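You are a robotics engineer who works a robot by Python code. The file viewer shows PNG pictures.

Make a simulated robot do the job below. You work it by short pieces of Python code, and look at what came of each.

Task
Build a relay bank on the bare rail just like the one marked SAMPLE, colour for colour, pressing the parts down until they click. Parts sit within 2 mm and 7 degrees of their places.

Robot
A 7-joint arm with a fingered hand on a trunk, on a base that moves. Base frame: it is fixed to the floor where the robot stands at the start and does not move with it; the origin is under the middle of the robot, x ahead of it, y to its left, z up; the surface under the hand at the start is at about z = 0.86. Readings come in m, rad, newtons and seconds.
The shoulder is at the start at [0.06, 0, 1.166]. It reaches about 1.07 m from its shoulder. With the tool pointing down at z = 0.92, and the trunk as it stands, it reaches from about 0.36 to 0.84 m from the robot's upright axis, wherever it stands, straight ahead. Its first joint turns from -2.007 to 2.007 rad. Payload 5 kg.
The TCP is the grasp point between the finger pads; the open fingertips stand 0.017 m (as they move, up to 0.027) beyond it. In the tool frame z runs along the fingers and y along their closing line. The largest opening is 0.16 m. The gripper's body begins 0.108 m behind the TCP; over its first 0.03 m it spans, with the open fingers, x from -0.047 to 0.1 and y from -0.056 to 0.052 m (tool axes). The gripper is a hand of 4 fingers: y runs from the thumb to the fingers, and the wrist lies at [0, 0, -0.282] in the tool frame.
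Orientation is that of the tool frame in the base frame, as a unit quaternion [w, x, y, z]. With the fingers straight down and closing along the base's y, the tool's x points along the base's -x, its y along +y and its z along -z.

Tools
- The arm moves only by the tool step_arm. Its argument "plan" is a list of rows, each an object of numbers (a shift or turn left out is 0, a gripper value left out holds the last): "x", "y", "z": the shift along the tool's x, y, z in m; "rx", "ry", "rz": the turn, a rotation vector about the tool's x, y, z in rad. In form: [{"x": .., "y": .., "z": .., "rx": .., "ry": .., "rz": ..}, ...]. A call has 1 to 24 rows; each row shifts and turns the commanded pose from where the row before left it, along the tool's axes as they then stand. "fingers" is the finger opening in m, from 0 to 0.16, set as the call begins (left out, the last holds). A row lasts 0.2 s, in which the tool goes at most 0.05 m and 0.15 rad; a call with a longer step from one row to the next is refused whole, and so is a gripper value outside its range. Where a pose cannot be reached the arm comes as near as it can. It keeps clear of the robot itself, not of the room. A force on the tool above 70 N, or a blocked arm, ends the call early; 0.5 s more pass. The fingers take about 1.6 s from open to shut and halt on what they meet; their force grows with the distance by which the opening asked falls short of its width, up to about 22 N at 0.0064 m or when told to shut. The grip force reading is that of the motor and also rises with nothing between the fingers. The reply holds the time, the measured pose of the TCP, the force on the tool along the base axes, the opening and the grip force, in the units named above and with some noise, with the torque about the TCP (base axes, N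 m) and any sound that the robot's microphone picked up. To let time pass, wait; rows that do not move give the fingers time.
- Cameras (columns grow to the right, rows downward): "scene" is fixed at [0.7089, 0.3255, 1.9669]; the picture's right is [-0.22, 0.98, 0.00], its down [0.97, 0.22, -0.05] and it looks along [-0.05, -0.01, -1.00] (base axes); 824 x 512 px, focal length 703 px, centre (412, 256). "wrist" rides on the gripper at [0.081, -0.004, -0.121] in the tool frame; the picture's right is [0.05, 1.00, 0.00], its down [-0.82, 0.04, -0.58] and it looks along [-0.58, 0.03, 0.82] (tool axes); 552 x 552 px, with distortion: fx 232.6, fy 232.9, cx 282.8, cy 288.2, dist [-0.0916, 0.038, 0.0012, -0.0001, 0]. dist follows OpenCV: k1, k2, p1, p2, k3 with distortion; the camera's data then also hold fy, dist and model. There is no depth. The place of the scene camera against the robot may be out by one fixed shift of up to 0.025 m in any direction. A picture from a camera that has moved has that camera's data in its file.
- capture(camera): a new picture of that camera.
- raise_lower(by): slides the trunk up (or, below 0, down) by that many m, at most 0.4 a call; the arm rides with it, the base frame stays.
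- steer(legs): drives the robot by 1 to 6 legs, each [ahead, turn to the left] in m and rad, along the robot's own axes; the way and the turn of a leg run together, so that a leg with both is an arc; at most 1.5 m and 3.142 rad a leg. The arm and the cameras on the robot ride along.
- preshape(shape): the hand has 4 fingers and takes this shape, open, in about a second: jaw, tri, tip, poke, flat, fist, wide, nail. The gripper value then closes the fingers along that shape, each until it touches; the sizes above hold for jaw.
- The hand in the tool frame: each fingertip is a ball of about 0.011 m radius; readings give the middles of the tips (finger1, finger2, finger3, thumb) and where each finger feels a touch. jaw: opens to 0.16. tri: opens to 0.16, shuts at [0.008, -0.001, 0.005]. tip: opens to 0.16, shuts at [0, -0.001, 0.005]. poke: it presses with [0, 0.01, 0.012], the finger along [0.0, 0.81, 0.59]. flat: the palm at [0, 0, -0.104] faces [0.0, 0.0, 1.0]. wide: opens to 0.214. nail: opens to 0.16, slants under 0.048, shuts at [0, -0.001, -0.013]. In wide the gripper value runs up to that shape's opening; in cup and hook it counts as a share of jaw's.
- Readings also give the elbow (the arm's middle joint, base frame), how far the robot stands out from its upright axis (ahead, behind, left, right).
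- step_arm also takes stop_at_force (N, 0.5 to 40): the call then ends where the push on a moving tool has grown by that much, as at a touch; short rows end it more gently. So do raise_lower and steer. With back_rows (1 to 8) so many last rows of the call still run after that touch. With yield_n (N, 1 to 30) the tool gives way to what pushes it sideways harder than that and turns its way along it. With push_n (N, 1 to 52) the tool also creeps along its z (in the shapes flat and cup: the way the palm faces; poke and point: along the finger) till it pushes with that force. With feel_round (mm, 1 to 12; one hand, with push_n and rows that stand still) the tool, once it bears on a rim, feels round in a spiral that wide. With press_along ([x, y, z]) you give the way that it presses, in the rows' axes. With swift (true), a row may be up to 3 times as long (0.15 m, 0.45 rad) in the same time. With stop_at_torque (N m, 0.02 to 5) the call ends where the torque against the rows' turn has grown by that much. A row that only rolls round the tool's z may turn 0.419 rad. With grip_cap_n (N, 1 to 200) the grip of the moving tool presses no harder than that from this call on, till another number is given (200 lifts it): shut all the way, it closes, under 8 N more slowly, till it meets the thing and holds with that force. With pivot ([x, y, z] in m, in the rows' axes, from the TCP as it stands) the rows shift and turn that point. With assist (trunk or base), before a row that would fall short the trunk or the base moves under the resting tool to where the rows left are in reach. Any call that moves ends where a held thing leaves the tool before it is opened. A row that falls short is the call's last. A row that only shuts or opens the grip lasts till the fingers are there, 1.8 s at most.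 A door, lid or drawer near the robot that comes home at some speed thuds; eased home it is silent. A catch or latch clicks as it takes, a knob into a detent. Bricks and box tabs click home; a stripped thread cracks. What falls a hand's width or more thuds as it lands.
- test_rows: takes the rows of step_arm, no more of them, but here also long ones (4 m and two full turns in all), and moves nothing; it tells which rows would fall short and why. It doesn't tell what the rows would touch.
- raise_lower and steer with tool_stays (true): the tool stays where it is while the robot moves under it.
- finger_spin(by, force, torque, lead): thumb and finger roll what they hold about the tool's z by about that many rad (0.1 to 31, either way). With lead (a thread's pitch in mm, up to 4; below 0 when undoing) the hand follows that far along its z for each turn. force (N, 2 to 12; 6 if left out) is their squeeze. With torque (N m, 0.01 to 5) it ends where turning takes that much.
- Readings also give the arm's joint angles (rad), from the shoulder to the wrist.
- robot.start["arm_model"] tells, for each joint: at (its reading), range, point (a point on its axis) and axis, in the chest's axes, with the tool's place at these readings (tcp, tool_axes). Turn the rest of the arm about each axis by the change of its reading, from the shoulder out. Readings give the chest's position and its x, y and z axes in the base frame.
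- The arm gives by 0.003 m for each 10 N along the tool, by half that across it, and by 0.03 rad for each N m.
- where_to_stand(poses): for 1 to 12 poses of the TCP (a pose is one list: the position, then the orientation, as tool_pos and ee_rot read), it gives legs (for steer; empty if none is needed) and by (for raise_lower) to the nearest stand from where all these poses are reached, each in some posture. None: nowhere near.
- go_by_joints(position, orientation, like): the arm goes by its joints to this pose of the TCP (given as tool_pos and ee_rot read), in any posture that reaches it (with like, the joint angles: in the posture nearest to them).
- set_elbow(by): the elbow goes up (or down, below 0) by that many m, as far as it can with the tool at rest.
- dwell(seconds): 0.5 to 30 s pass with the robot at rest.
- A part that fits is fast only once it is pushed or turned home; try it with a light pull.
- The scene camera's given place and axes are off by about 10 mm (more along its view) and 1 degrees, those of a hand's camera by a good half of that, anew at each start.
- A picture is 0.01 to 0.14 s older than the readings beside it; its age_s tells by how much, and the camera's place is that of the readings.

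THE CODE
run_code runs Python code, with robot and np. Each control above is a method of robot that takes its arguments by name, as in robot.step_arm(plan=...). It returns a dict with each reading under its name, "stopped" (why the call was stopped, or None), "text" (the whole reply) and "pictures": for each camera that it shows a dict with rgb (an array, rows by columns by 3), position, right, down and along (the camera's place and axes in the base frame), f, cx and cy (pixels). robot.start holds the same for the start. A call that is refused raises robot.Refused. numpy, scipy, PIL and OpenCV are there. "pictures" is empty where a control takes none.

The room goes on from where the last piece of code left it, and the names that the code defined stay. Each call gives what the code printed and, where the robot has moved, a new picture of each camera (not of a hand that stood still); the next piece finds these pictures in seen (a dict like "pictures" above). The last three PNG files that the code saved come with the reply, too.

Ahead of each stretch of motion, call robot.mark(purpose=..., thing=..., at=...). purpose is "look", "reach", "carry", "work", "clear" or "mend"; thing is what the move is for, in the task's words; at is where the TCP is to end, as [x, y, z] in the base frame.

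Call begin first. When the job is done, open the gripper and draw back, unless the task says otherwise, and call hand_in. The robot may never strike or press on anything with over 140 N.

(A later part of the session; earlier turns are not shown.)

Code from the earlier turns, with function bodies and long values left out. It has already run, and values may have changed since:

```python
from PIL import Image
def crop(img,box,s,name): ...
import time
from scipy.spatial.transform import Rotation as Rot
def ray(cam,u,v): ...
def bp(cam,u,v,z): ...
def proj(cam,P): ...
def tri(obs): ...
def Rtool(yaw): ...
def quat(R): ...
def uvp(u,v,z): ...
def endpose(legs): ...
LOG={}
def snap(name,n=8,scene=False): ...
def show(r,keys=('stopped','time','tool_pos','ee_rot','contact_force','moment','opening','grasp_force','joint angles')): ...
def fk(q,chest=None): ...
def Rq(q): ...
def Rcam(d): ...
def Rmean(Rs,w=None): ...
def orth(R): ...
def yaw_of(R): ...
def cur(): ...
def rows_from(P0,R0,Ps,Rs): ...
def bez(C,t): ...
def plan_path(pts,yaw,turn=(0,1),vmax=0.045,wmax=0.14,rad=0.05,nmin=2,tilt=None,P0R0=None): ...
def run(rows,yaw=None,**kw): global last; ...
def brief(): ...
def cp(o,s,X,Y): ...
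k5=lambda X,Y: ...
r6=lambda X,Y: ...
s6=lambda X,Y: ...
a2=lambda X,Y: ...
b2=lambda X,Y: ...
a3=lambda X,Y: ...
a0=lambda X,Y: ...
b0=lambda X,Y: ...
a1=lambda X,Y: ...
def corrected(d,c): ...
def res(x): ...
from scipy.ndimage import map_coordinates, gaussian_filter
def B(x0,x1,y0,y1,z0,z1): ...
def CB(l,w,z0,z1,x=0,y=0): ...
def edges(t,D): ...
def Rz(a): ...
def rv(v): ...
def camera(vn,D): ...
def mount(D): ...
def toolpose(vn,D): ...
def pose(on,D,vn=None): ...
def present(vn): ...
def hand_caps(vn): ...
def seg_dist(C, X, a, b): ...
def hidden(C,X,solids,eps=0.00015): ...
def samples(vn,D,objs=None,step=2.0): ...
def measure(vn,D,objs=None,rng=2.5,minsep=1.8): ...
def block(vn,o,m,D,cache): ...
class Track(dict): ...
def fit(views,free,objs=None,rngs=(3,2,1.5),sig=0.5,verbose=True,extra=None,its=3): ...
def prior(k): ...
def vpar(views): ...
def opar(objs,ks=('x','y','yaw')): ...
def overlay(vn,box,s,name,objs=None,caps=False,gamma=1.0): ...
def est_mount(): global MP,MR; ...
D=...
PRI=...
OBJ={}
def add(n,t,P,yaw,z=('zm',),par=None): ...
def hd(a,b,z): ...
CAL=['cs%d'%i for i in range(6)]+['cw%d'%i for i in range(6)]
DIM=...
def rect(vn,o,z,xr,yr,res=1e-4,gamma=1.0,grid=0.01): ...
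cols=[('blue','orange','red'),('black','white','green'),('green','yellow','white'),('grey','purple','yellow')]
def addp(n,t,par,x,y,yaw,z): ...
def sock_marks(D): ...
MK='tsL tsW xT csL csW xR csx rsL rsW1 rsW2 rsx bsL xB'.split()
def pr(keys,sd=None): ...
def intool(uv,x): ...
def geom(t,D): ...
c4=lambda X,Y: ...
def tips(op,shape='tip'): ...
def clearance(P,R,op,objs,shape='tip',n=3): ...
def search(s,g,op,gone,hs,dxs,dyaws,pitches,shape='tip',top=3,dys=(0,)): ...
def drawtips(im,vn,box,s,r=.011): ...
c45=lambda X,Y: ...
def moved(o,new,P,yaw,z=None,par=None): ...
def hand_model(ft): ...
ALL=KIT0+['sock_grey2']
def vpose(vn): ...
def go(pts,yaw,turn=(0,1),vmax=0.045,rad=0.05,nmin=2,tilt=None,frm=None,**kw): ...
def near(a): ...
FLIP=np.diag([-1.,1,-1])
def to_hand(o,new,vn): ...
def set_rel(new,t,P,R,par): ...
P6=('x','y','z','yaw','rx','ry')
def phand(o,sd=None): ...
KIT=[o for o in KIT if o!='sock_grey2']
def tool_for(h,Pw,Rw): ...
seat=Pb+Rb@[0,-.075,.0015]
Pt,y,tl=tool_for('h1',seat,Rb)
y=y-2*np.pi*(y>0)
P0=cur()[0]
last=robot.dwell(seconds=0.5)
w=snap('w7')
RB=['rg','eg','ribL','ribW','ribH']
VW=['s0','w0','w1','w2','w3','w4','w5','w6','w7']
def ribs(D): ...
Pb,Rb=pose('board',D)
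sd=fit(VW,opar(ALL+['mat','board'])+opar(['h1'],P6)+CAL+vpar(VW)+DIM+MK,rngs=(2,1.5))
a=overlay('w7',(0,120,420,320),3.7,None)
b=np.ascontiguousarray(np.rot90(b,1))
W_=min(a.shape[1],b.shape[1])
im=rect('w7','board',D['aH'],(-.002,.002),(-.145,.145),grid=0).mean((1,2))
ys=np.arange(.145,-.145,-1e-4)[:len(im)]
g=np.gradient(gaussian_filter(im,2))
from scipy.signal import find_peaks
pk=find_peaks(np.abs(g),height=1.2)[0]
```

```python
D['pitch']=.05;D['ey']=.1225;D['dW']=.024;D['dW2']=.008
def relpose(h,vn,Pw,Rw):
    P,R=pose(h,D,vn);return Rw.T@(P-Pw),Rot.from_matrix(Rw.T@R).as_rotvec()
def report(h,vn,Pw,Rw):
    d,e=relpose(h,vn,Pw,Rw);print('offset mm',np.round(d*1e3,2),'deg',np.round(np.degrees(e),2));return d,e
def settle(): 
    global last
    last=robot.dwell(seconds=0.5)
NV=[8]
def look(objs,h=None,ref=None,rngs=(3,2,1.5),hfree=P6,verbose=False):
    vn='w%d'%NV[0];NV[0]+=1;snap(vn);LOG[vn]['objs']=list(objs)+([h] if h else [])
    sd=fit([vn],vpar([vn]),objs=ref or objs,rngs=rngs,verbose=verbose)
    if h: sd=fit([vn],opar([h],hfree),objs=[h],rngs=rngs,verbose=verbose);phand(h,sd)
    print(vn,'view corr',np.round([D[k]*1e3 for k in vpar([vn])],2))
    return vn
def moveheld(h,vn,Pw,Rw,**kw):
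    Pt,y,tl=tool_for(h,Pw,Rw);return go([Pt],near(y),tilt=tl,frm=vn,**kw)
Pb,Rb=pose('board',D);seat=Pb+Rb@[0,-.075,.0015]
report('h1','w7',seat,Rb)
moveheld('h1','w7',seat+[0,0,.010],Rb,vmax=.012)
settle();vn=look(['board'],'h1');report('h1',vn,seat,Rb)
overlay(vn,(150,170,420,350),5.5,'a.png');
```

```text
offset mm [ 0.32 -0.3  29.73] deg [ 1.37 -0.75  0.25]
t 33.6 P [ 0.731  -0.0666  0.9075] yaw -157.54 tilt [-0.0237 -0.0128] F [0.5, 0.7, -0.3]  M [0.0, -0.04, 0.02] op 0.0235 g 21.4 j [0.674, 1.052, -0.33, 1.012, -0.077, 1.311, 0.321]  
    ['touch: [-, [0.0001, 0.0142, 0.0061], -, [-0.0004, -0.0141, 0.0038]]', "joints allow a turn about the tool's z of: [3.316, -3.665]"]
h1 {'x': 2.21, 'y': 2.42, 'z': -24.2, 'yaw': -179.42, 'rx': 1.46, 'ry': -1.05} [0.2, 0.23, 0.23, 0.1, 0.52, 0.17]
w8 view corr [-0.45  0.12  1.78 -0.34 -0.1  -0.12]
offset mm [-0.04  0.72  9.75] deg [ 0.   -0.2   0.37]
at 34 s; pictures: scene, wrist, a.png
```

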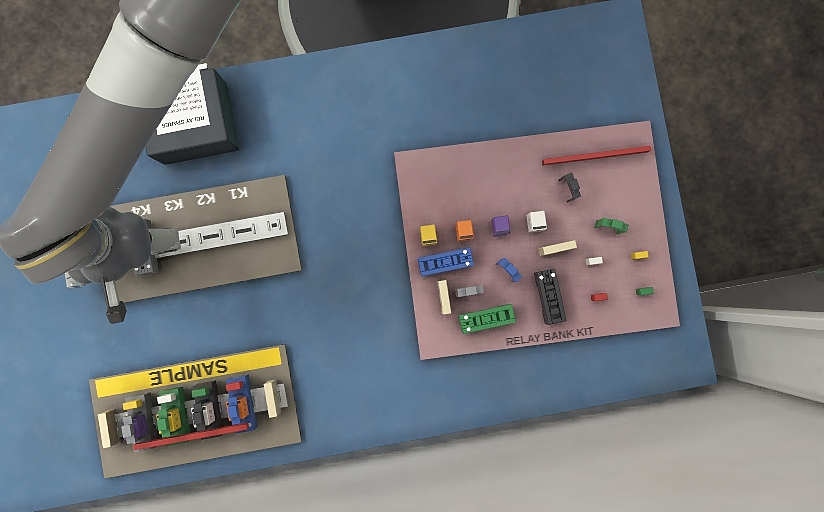

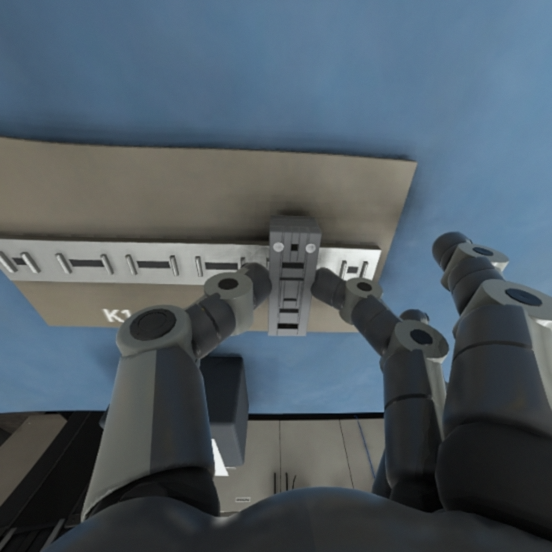

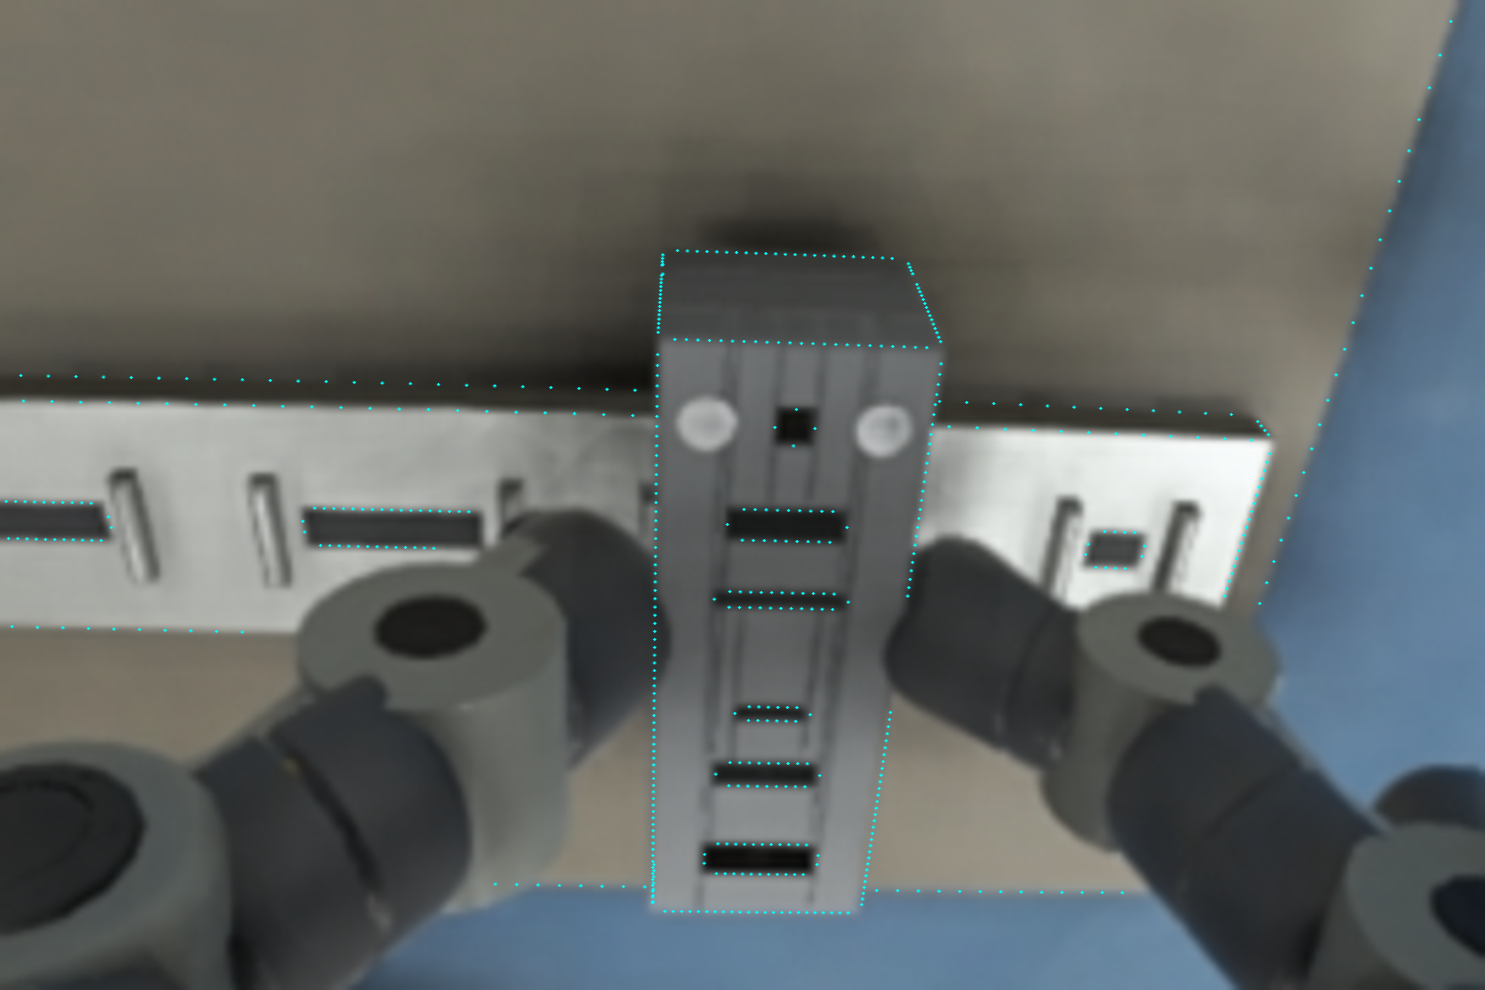

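```python
def descend(h,vn,Pw,Rw,dz1,dz2,force=6,step=.002,**kw):
    """correct sideways by the time the part is dz1 above its seat, then straight down to dz2"""
    Pt,y,tl=tool_for(h,Pw,Rw);y=near(y);P0,R0,y0=vpose(vn);R1=Rtool(y)@rv(tl)
    z0=P0[2]-Pt[2];Ps=[];Rs=[]
    n1=max(1,int(np.ceil((z0-dz1)/(step*2))))
    for k in range(1,n1+1):
        f=k/n1;Ps.append(P0+(Pt+[0,0,dz1]-P0)*f);Rs.append(R0@rv(Rot.from_matrix(R0.T@R1).as_rotvec()*f))
    n2=int(np.ceil((dz1-dz2)/step))
    for k in range(1,n2+1): Ps.append(Pt+[0,0,dz1+(dz2-dz1)*k/n2]);Rs.append(R1)
    run(rows_from(P0,R0,Ps,Rs),y,stop_at_force=force,**kw);brief()
robot.mark(purpose='work',thing='grey socket',at=[round(float(x),4) for x in tool_for('h1',seat,Rb)[0]])
descend('h1',vn,seat,Rb,.007,-.003,force=5)
vn=look(['board'],'h1');report('h1',vn,seat,Rb)
```

```text
t 35.6 P [ 0.7313 -0.0675  0.9029] yaw -157.86 tilt [-0.0212 -0.0202] F [0.7, 0.1, 1.2]  M [-0.02, 0.0, 0.0] op 0.0237 g 22.6 j [0.675, 1.066, -0.333, 0.998, -0.08, 1.319, 0.325] STOP stopped in row 5: the force on the tool changed by as much as was asked; the commanded pose now lies on the row's line, as far along as the tool got
    ['touch: [-, [0.0002, 0.0141, 0.0061], -, [0.0005, -0.0129, 0.004]]', "joints allow a turn about the tool's z of: [3.316, -3.665]", "stopped in row 5: the force on the tool changed by as much as was asked; the commanded pose now lies on the row's line, as far along as the tool got"]
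h1 {'x': 2.13, 'y': 2.24, 'z': -23.96, 'yaw': -179.25, 'rx': 2.18, 'ry': -1.22} [0.2, 0.08, 0.22, 0.09, 0.22, 0.16]
w9 view corr [-1.5   0.54  1.51 -0.12 -0.85 -0.04]
offset mm [-0.5  -0.31  5.65] deg [ 0.9  -0.01  0.21]
at 36 s; pictures: scene, wrist
```

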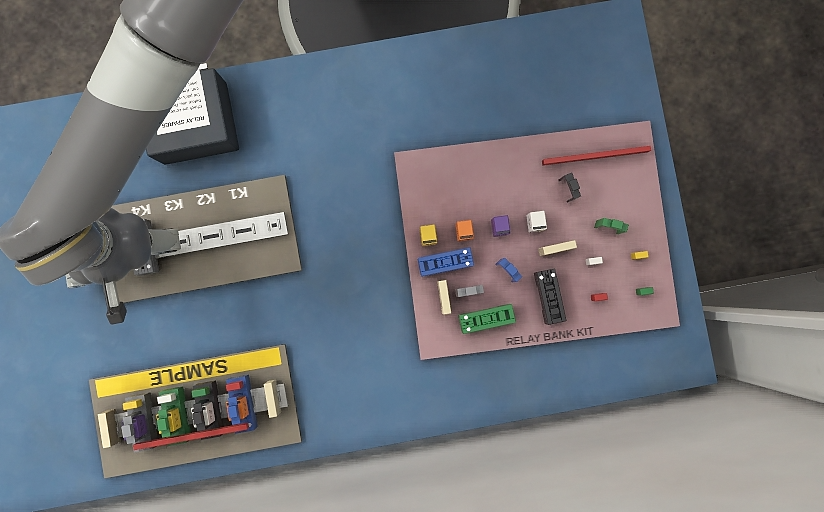

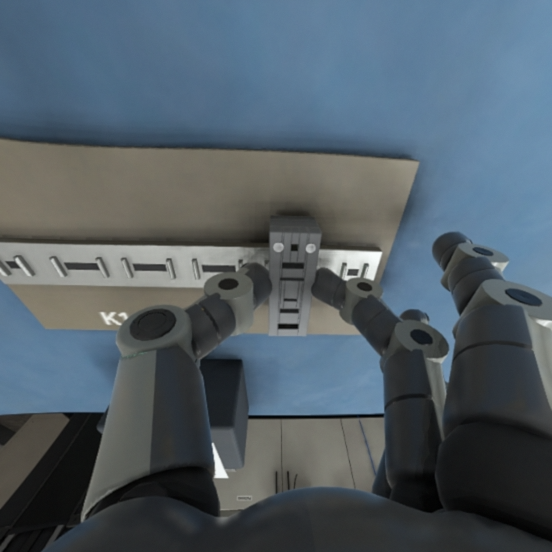

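```python
def wrows(ds):
    """world-frame shifts as rows, with no turn"""
    R=cur()[1];return [dict(zip('xyz',map(float,R.T@np.array(d,float)))) for d in ds]
Z=np.array([0,0,1.])
run(wrows([Rb@[.0007,.0002,.0003],[0,0,0]]+[-Z*.0015]*7),stop_at_force=8);brief()
vn=look(['board'],'h1');report('h1',vn,seat,Rb)
```

```text
t 37.6 P [ 0.7319 -0.0674  0.9023] yaw -157.86 tilt [-0.0213 -0.0198] F [0.5, 0.6, 2.3]  M [0.0, -0.01, 0.04] op 0.0238 g 21.9 j [0.674, 1.066, -0.333, 0.998, -0.079, 1.318, 0.326] STOP stopped in row 8: the force on the tool changed by as much as was asked; the commanded pose now lies on the row's line, as far along as the tool got
    ['touch: [-, [-0.0007, 0.0152, 0.0058], -, [-0.0011, -0.0132, 0.0033]]', "joints allow a turn about the tool's z of: [3.142, -3.665]", "stopped in row 8: the force on the tool changed by as much as was asked; the commanded pose now lies on the row's line, as far along as the tool got"]
h1 {'x': 2.45, 'y': 2.54, 'z': -23.99, 'yaw': -179.3, 'rx': 1.6, 'ry': -0.61} [0.21, 0.23, 0.23, 0.11, 0.51, 0.18]
w10 view corr [-1.48  0.02  0.83 -0.05 -0.39 -0.83]
offset mm [-0.62 -0.58  4.97] deg [0.28 0.59 0.12]
at 38 s; pictures: scene, wrist
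```

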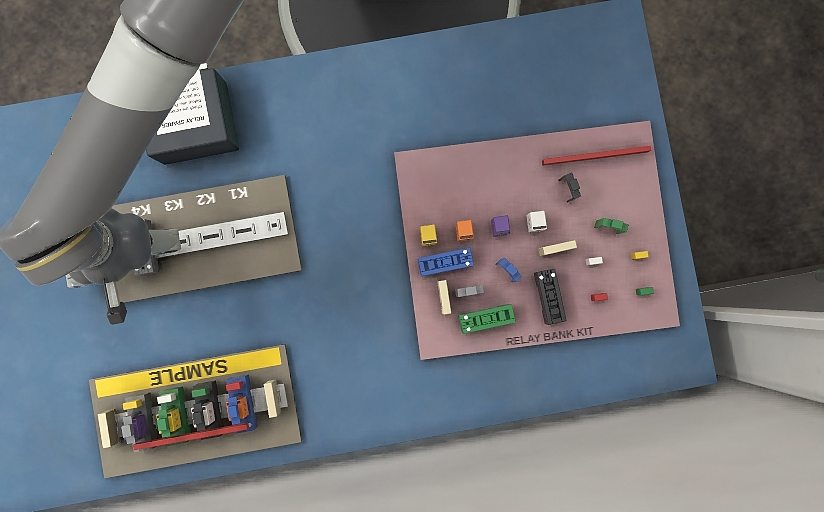

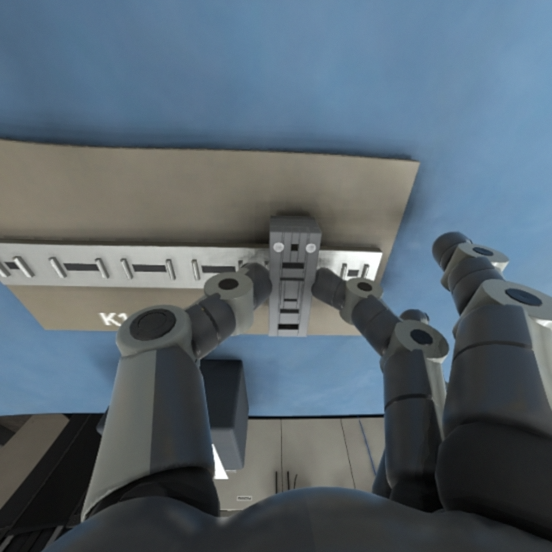

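```python
def down_axis(): return [float(x) for x in cur()[1].T@(-Z)]
last=robot.step_arm(plan=[{}]*5,push_n=20,feel_round=2,press_along=down_axis());brief()
vn=look(['board'],'h1');report('h1',vn,seat,Rb)
```

```text
t 54.4 P [ 0.7316 -0.0667  0.9015] yaw -157.85 tilt [-0.0244 -0.0174] F [-2.0, 1.5, 4.7] [0.31, 0.34, 4.94] M [0.01, 0.03, 0.0] op 0.0235 g 22.0 j [0.674, 1.07, -0.335, 0.995, -0.075, 1.316, 0.325]  
    ['touch: [-, [-0.0002, 0.0142, 0.0045], -, [-0.0004, -0.0133, 0.0037]]', "joints allow a turn about the tool's z of: [3.142, -3.665]", 'the tool went since the first touch: [0.0003, -0.0002, -0.0006]']
h1 {'x': 2.72, 'y': 2.44, 'z': -23.5, 'yaw': -179.0, 'rx': 1.34, 'ry': -0.24} [0.22, 0.22, 0.24, 0.1, 0.49, 0.18]
w11 view corr [-1.1   0.73  0.78 -0.75  0.12  0.64]
offset mm [-0.61 -0.81  4.45] deg [0.02 0.91 0.41]
at 54 s; pictures: scene, wrist
```

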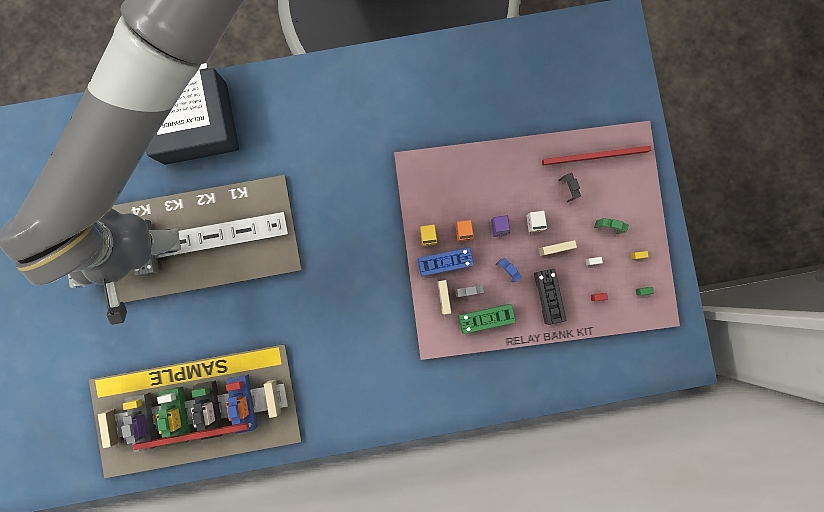

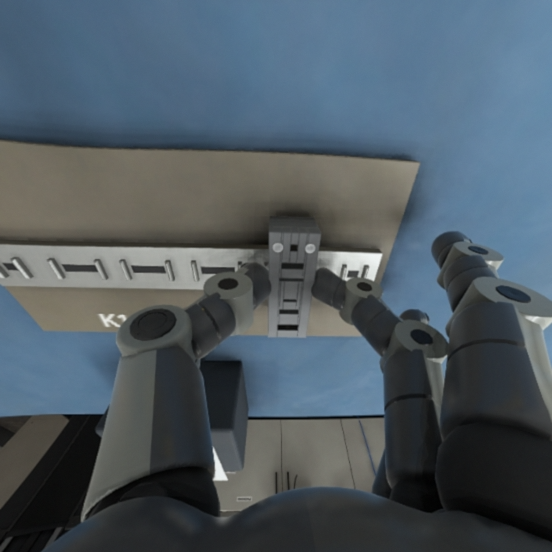

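```python
last=robot.step_arm(plan=[{}]*7,push_n=22,press_along=down_axis());brief()
vn=look(['board'],'h1');report('h1',vn,seat,Rb)
```

```text
t 56.0 P [ 0.7321 -0.0667  0.8964] yaw -157.75 tilt [-0.0278 -0.0137] F [-0.2, 1.2, 20.8] [-0.48, 0.77, 15.56] M [0.06, 0.04, 0.0] op 0.0246 g 21.9 j [0.674, 1.079, -0.333, 0.995, -0.068, 1.299, 0.33]  
    ['touch: [-, [0.0004, 0.0147, 0.005], -, [0.0015, -0.0138, 0.0049]]', "joints allow a turn about the tool's z of: [3.142, -3.665]"]
h1 {'x': 3.49, 'y': 2.46, 'z': -21.9, 'yaw': -179.08, 'rx': 1.68, 'ry': 2.16} [0.19, 0.17, 0.2, 0.1, 0.38, 0.19]
w12 view corr [-1.5   1.17  0.29 -0.97 -0.38 -0.22]
offset mm [-0.46 -0.63  1.11] deg [0.1  3.04 0.33]
at 56 s; pictures: scene, wrist
```

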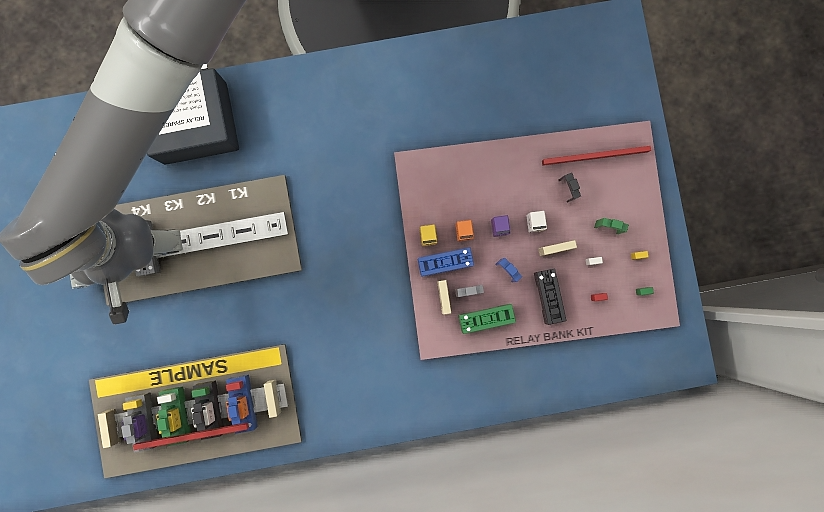

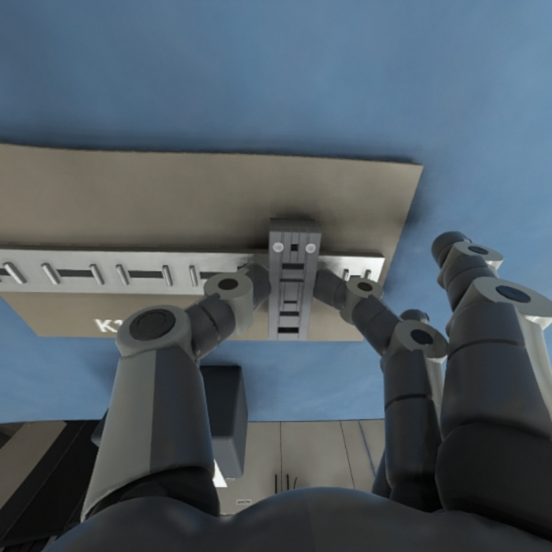

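```python
last=robot.step_arm(plan=[{}]*5,push_n=32,press_along=down_axis());brief()
vn=look(['board'],'h1');report('h1',vn,seat,Rb)
```

```text
t 57.1 P [ 0.7329 -0.0675  0.8953] yaw -157.76 tilt [-0.0231 -0.0061] F [-2.9, 1.7, 32.7] [-2.14, 1.67, 28.77] M [0.32, 0.1, 0.02] op 0.0262 g 21.5 j [0.679, 1.08, -0.328, 0.991, -0.063, 1.3, 0.326]  
    ['touch: [-, [-0.0004, 0.0148, 0.0046], -, [0.0016, -0.0183, 0.0074]]', "joints allow a turn about the tool's z of: [3.142, -3.665]"]
h1 {'x': 3.44, 'y': 2.7, 'z': -21.45, 'yaw': -179.41, 'rx': 1.62, 'ry': 1.71} [0.18, 0.19, 0.19, 0.11, 0.41, 0.18]
w13 view corr [-0.7   0.89  1.74 -1.24 -0.13  0.41]
offset mm [-0.28 -0.32  0.85] deg [0.28 2.21 0.04]
at 57 s; pictures: scene, wrist
```

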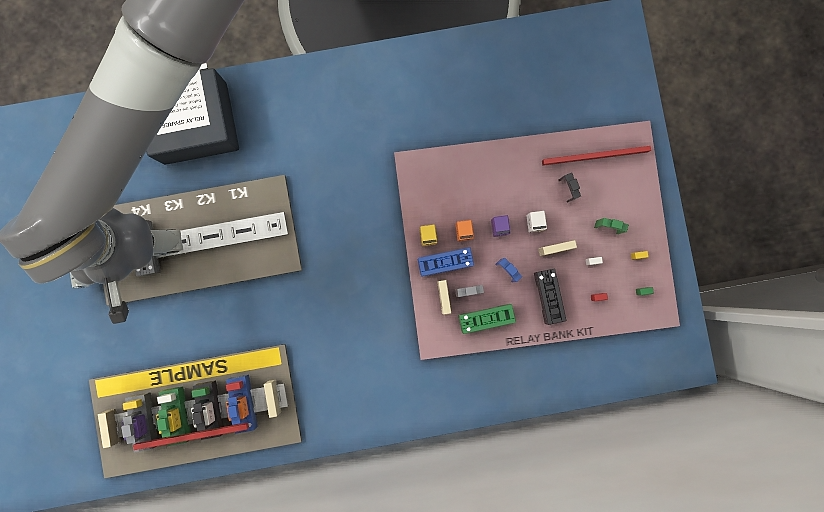

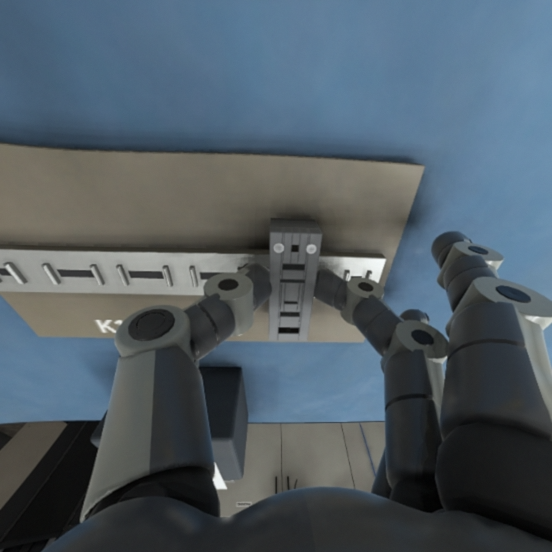

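```python
run(wrows([Z*.005,Z*.005]));brief()
vn=look(['board'],'h1');report('h1',vn,seat,Rb)
```

```text
t 57.7 P [ 0.7329 -0.0678  0.8957] yaw -157.75 tilt [-0.0227 -0.0106] F [-0.3, -1.3, 13.7]  M [0.03, 0.0, -0.03] op 0.0256 g 21.5 j [0.677, 1.075, -0.33, 0.998, -0.066, 1.3, 0.326]  
    ['touch: [-, [-0.0006, 0.0146, 0.0045], -, [0.0014, -0.0152, 0.0053]]', "joints allow a turn about the tool's z of: [3.142, -3.665]"]
h1 {'x': 3.31, 'y': 2.49, 'z': -21.94, 'yaw': -179.15, 'rx': 1.58, 'ry': 1.63} [0.19, 0.17, 0.2, 0.09, 0.39, 0.19]
w14 view corr [-1.87 -0.02  0.83  0.32 -1.59  0.91]
offset mm [-0.41 -0.59  0.65] deg [0.29 2.34 0.34]
at 58 s; pictures: scene, wrist
```

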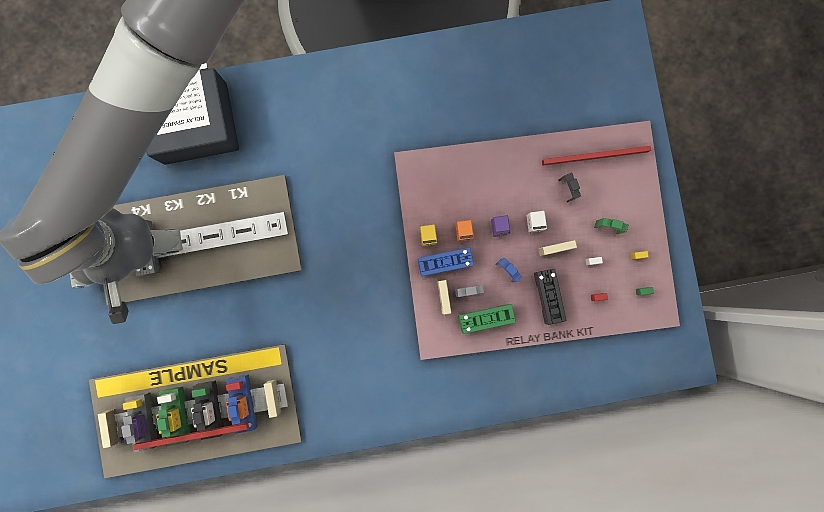

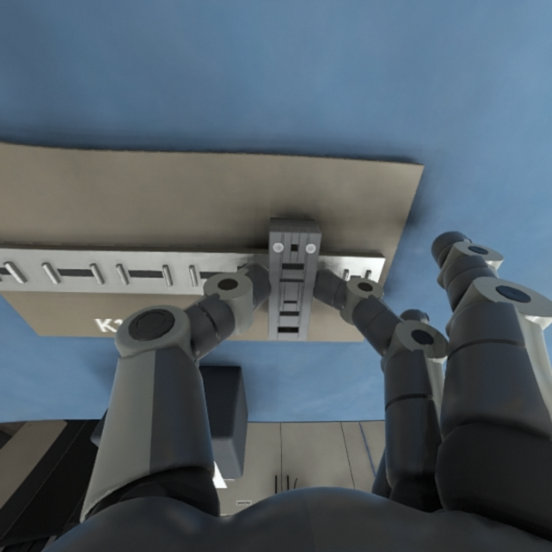

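```python
run(wrows([Z*.004,Z*.004,Z*0,Z*0]));brief()
vn=look(['board'],'h1');report('h1',vn,seat,Rb)
```

```text
t 58.6 P [ 0.7326 -0.0669  0.8976] yaw -157.81 tilt [-0.024  -0.0184] F [2.3, -0.7, 2.3] [1.89, -1.14, 2.24] M [-0.05, -0.02, 0.04] op 0.0252 g 22.0 j [0.672, 1.073, -0.335, 0.998, -0.072, 1.306, 0.328]  
    ['touch: [-, [0.001, 0.0139, 0.0045], -, [-0.0002, -0.0139, 0.0025]]', "joints allow a turn about the tool's z of: [3.142, -3.665]"]
h1 {'x': 2.99, 'y': 2.47, 'z': -22.77, 'yaw': -179.23, 'rx': 1.65, 'ry': 1.16} [0.21, 0.17, 0.22, 0.09, 0.39, 0.2]
w15 view corr [-1.32  0.74  1.42 -0.63 -0.72  0.25]
offset mm [-0.32 -0.48  0.87] deg [0.18 2.36 0.33]
at 59 s; pictures: scene, wrist
```

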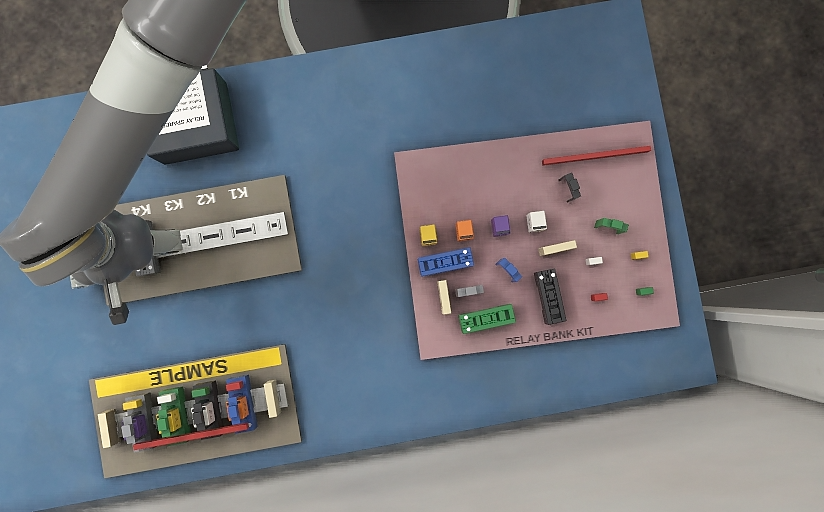

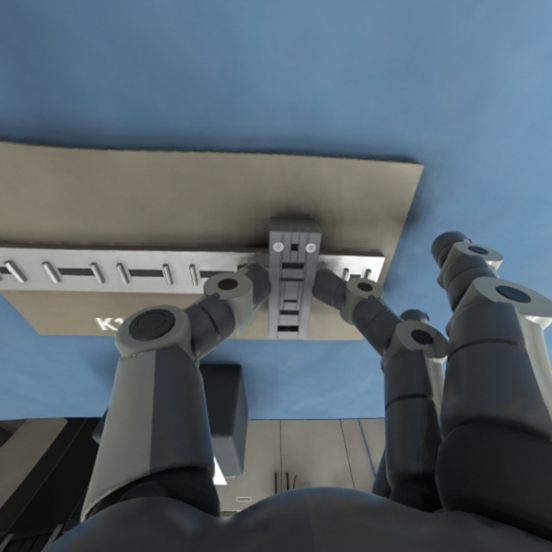

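```python
def to_world(h,new,vn,par='board'):
    P,R=pose(h,D,vn);Pp,Rp=pose(par,D);set_rel(new,OBJ[h]['t'],Rp.T@(P-Pp),Rp.T@R,par)
to_world('h1','K4',vn);phand('K4')
P0,R0,y0=vpose(vn);gam=near(D['board.yaw']+np.pi)
top=seat+Rb@[-.005,0,D['sH']]+Rtool(gam)[:,1]*.001
robot.mark(purpose='work',thing='grey socket',at=[round(float(x),4) for x in top+Z*.017])
rows,_,_=plan_path([[P0[0],P0[1],top[2]+.018],top+Z*.024],gam,P0R0=(P0,R0,y0),vmax=.012,rad=.006)
run([{}]+rows,gam,fingers=.036);brief()
run([{}],fingers=0.0);brief();print(last['fingertips'])
vn=look(['board'],'K4');phand('K4')
print(Rb.T@(toolpose(vn,D)[0]-seat))
```

```text
K4 {'x': -0.32, 'y': -75.48, 'z': 2.37, 'yaw': 0.33, 'rx': 0.19, 'ry': 2.36} 
t 61.1 P [ 0.7253 -0.0741  0.9224] yaw -157.21 tilt [ 0.003  -0.0018] F [0.2, -0.8, -0.5]  M [0.0, 0.04, 0.01] op 0.0367 g 0.0 j [0.7, 1.031, -0.325, 1.011, -0.077, 1.351, 0.272]  
    ["joints allow a turn about the tool's z of: [3.316, -3.665]"]
t 63.2 P [ 0.7254 -0.0743  0.9227] yaw -157.20 tilt [ 0.0025 -0.0012] F [1.2, 0.5, -0.7] [0.0, 0.02, 0.11] M [0.02, -0.01, 0.01] op 0.0 g 19.9 j [0.7, 1.031, -0.325, 1.009, -0.077, 1.351, 0.272]  
    ["joints allow a turn about the tool's z of: [3.316, -3.665]"]
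[[0.0301, 0.1218, -0.012], [-0.0002, 0.008, 0.0073], [-0.0295, 0.1249, -0.0151], [-0.0006, -0.0116, 0.0042]]
K4 {'x': -0.18, 'y': -75.33, 'z': 2.54, 'yaw': -0.02, 'rx': 0.15, 'ry': 2.18} [0.16, 0.25, 0.26, 0.22, 0.48, 0.22]
w16 view corr [-1.75  0.65  1.73 -0.78 -1.3   0.23]
K4 {'x': -0.18, 'y': -75.33, 'z': 2.54, 'yaw': -0.02, 'rx': 0.15, 'ry': 2.18} 
[-0.0057 -0.001   0.0491]
at 63 s; pictures: scene, wrist
```

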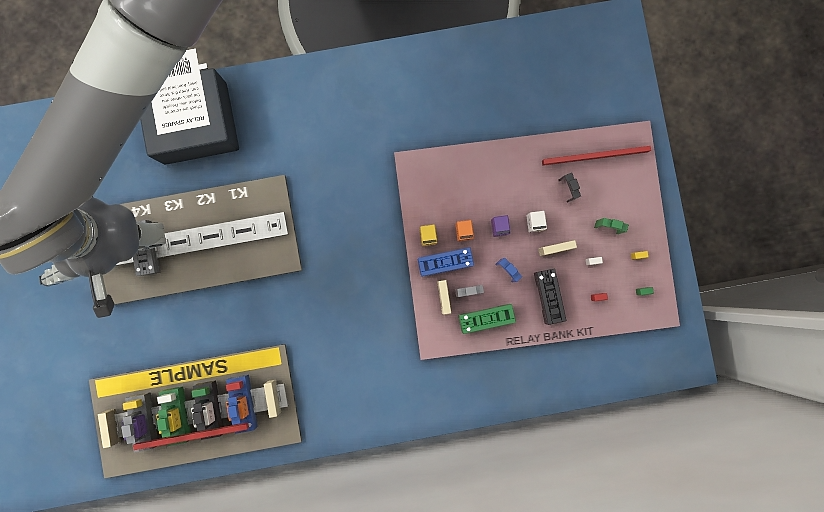

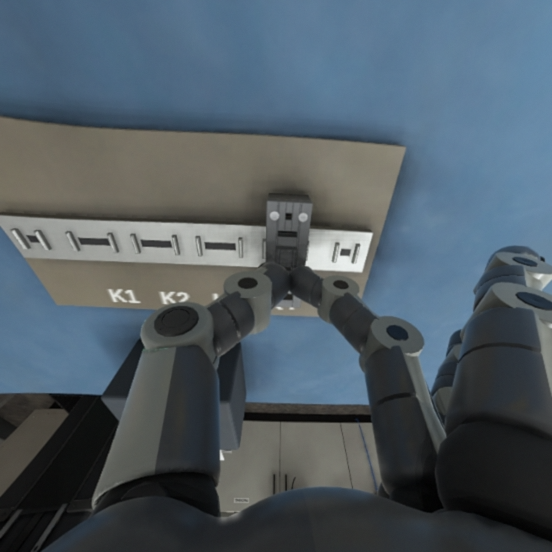

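```python
run(wrows([-Z*.003,-Z*.003]));
last=robot.step_arm(plan=[{}]*8,push_n=30,press_along=down_axis());brief();print(last['fingertips'])
vn=look(['board'],'K4')
print(Rb.T@(toolpose(vn,D)[0]-seat))
```

```text
t 66.0 P [ 0.7249 -0.0748  0.9149] yaw -157.17 tilt [0.0001 0.0025] F [-6.0, 1.6, 31.3] [-4.21, 0.37, 23.52] M [0.25, 0.28, 0.01] op 0.0 g 22.4 j [0.703, 1.049, -0.321, 1.0, -0.068, 1.34, 0.274]  
    ["joints allow a turn about the tool's z of: [3.316, -3.665]", 'heard: snap']
[[0.0306, 0.0946, 0.0055], [0.0006, 0.0063, 0.0062], [-0.0301, 0.0946, 0.0054], [-0.0002, -0.0111, 0.0029]]
K4 {'x': 0.13, 'y': -75.24, 'z': 1.61, 'yaw': -0.13, 'rx': 0.33, 'ry': -0.42} [0.15, 0.22, 0.24, 0.19, 0.44, 0.19]
w17 view corr [-1.65  0.02 -0.56 -0.63 -1.68  0.16]
[-0.0063 -0.0009  0.0416]
at 66 s; pictures: scene, wrist
```

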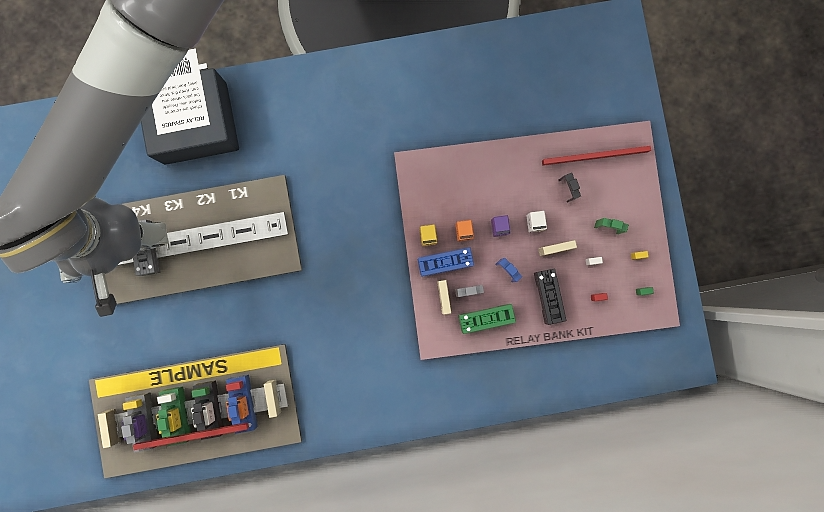

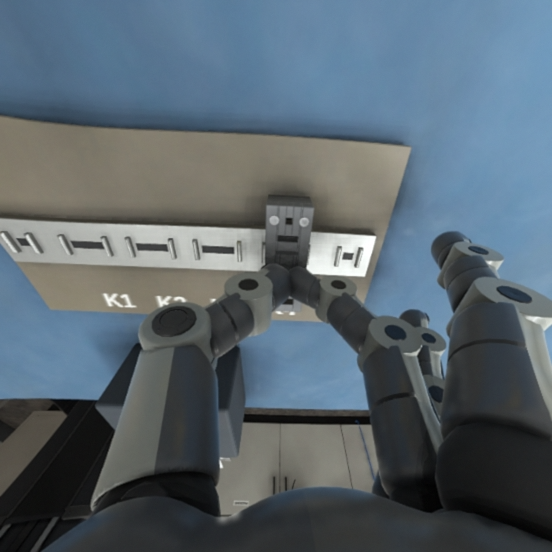

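```python
def tips(op,shape='tip',sp=(.122,-.012)):
    y=op/2+.011;s=lambda x:[x,sp[0],sp[1]];w=lambda x:[x,y,.0058]
    return np.array([w(.03) if shape in('jaw','tri') else s(.03),w(0),w(-.03) if shape=='jaw' else s(-.03),[0,-y-.001,.004]])
SP=[(.094,.0055),(.11,-.003),(.123,-.012)]
def handpts(op,shape='tip',sps=SP):
    X=[];rr=[];lab=[]
    for j,sp in enumerate(sps):
        caps=hand_model(tips(op,shape,sp))
        for i,(a,b,r) in enumerate(caps):
            if j and i//5 in(1,3): continue
            if i==19: r=.012
            X.append(np.linspace(a,b,6));rr+=[r]*6;lab+=[['f1','f2','f3','th'][i//5]]*6
    X.append(np.linspace([.06,0,-.135],[.085,0,-.125],3));rr+=[.028]*3;lab+=['cam']*3
    return np.vstack(X),np.array(rr),lab
def clr_all(P,R,op,objs,shape='tip',sps=SP):
    X,rr,lab=handpts(op,shape,sps);Xw=X@R.T+P;out={}
    for o in objs:
        Po,Ro=pose(o,D)
        if np.linalg.norm(Po-P)>.25 and o not in('mat','board'): out[o]=(99,'');continue
        L=(Xw-Po)@Ro;d=np.min([np.linalg.norm(np.maximum(0,np.maximum(lo-L,L-hi)),axis=1) for lo,hi in np.array(geom(OBJ[o]['t'],D)[0])],0)-rr
        out[o]=(round(float(d.min()*1e3),1),lab[d.argmin()])
    return out
def clearance(P,R,op,objs,shape='tip',n=3,sps=SP): return sorted([(v[0],k,v[1]) for k,v in clr_all(P,R,op,objs,shape,sps).items()])[:n]
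# goal places on the board
GOAL={}
def goal(n,t,x,y,z,yaw): OBJ['G_'+n]=dict(t=t,z=None,par='board');D.update({'G_%s.%s'%(n,k):v for k,v in dict(x=x,y=y,z=z,yaw=yaw).items()});GOAL[n]='G_'+n
zs=.0015;zt=zs+D['sH']
for i,(s,r,t) in enumerate(cols):
    y=(1.5-i)*.05
    goal('sock_'+s,'sock',0,y,zs,0);goal('rel_'+r,'rel',.002,y,zt,np.pi);goal('clip_'+s,'clip',.002,y,zt-.0055,0);goal('tag_'+t,'tag',-.030,y,zt,np.pi/2)
goal('bar','bar',.031,0,zt,np.pi/2);goal('stopA','stop',0,.1225,zs,0);goal('stopB','stop',0,-.1225,zs,0)
HB=dict(sock=.019,stop=.029,rel=.0265,tag=.015,bar=.0115,clip=None)
def width(t,g): return {'sock':(.028,.08),'stop':(.012,.05),'rel':(.0215,.027),'tag':(.0096,.019),'bar':(.008,1),'clip':(.012,.038)}[t][int(g%180!=0)]
def hb(t,g): return HB[t] or (.049 if g%180==0 else .0395)
def grip_pose(P,yaw,t,g,pt=0,dx=0,h=None):
    R0=Rtool(yaw+np.radians(g));Rt=R0@rv([0,np.radians(pt),0]);return P+Z*(h or hb(t,g))+R0[:,0]*dx-Rt[:,2]*.005,Rt
OPT={}
for o in KIT:
    t=OBJ[o]['t'];OPT[o]=[]
    for g in (0,180,90,-90):
        if width(t,g)>.1: continue
        for pt in (0,-15,15,-30,30):
            for dx in ((0,-.004,.004) if t in('sock','stop','bar') and (t!='stop' or g%180==0) else (0,)):
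                sh='jaw' if t=='bar' else 'tip'
                kc=clr_all(*grip_pose(pose(o,D)[0],D[o+'.yaw'],t,g,pt,dx),width(t,g)+.008,[k for k in KIT if k!=o],sh)
                for fl in ((0,180) if t not in('sock','rel') else (0,)):
                    G=GOAL[o];Pg,Rg=grip_pose(pose(G,D)[0],D['board.yaw']+D[G+'.yaw']+np.radians(fl),t,g,pt,dx)
                    pc=clr_all(Pg,Rg,width(t,g)+.006,[v for k,v in GOAL.items() if k!=o],sh);pc.update(clr_all(Pg,Rg,width(t,g)+.006,['box'],sh,SP[:2]))
                    wr=Pg-Rg[:,2]*.282;reach=np.hypot(*(wr-[.0557,.190,0])[:2])
                    Pk,Rk=grip_pose(pose(o,D)[0],D[o+'.yaw'],t,g,pt,dx);reach=max(reach,np.hypot(*(Pk-Rk[:,2]*.282-[.0557,.190,0])[:2]))
                    if reach<.775: OPT[o].append(dict(g=g,pt=pt,dx=dx,fl=fl,kc=kc,pc=pc))
def best(o,done):
    b=None
    for q in OPT[o]:
        k=min([(v[0],n,v[1]) for n,v in q['kc'].items() if n not in done]+[(99,'','')]);pp=min([(v[0],n,v[1]) for n,v in q['pc'].items() if n=='box' or n[2:] in done])
        c=min(k[0],pp[0]);cost=max(0,5-c)**2+abs(q['pt'])*.25+abs(q['dx'])*100+(3 if OBJ[o]['t']=='sock' and q['g']%180==0 else 0)
        if b is None or cost<b[0]: b=(cost,q['g'],q['pt'],q['dx'],q['fl'],k,pp)
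    return b
need={o:set() for o in KIT}
for s,r,t in cols:
    need['rel_'+r]={'sock_'+s};need['clip_'+s]={'rel_'+r};need['tag_'+t]={'sock_'+s};need['bar'].add('sock_'+s)
def beam(done0,Wd=150):
    Bm={frozenset(done0):(0,[])}
    for step in range(len([o for o in KIT if o not in done0])):
        N={}
        for dn,(c,seq) in Bm.items():
            for o in KIT:
                if o in dn or not need[o]<=dn: continue
                b=best(o,dn);k=dn|{o};cc=c+b[0]
                if k not in N or cc<N[k][0]: N[k]=(cc,seq+[(o,)+b])
        Bm=dict(sorted(N.items(),key=lambda kv:kv[1][0])[:Wd])
    return list(Bm.values())[0]
t0=time.time();c,seq=beam({'sock_grey'},400);print(c,time.time()-t0)
for s in seq: print(s)
```

```text
121.31 5.352131128311157
('sock_blue', 0.0, 90, 0, 0, 0, (6.7, 'clip_blue', 'th'), (5.0, 'box', 'f1'))
('sock_green', 0.0, -90, 0, 0, 0, (7.2, 'stopA', 'f2'), (27.0, 'G_sock_grey', 'th'))
('rel_orange', 0.0, 90, 0, 0, 0, (20.7, 'clip_grey', 'th'), (14.7, 'G_sock_blue', 'f2'))
('clip_blue', 0.0, 90, 0, 0, 0, (9.4, 'rel_yellow', 'f1'), (7.2, 'box', 'f1'))
('rel_purple', 0.0, 90, 0, 0, 0, (35.3, 'rel_white', 'th'), (14.7, 'G_sock_grey', 'f2'))
('stopA', 0.0, -90, 0, 0, 0, (25.3, 'clip_grey', 'th'), (21.8, 'G_sock_blue', 'th'))
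('clip_grey', 0.0, 90, 0, 0, 0, (50.7, 'rel_yellow', 'f3'), (8.5, 'G_rel_purple', 'f2'))
('stopB', 0.0, 90, 0, 0, 0, (12.5, 'clip_green', 'th'), (21.8, 'G_sock_grey', 'th'))
('sock_black', 0.3599999999999996, -90, 0, 0, 0, (4.4, 'rel_white', 'f3'), (27.0, 'G_sock_blue', 'th'))
('bar', 4.41, 0, 0, 0, 180, (27.0, 'clip_black', 'th'), (2.9, 'G_sock_black', 'f1'))
('rel_yellow', 6.760000000000001, -90, 0, 0, 0, (99, '', ''), (2.4, 'G_bar', 'th'))
('clip_green', 0.0, -90, 0, 0, 0, (21.9, 'clip_black', 'th'), (8.5, 'G_rel_yellow', 'f2'))
('rel_white', 6.760000000000001, -90, 0, 0, 0, (31.3, 'clip_black', 'th'), (2.4, 'G_bar', 'th'))
('clip_black', 0.0, 90, 0, 0, 0, (65.9, 'tag_white', 'th'), (6.4, 'box', 'f1'))
('tag_green', 7.5, -90, -30, 0, 0, (13.1, 'tag_red', 'th'), (6.2, 'G_sock_black', 'f2'))
('tag_red', 31.84, -90, -15, 0, 0, (6.7, 'tag_yellow', 'f1'), (-0.3, 'G_tag_green', 'th'))
('tag_white', 31.84, 90, 15, 0, 0, (13.5, 'tag_yellow', 'th'), (-0.3, 'G_tag_green', 'th'))
('tag_yellow', 31.84, 90, 15, 0, 0, (99, '', ''), (-0.3, 'G_tag_white', 'th'))
at 66 s; pictures: none, as the robot has not moved
```

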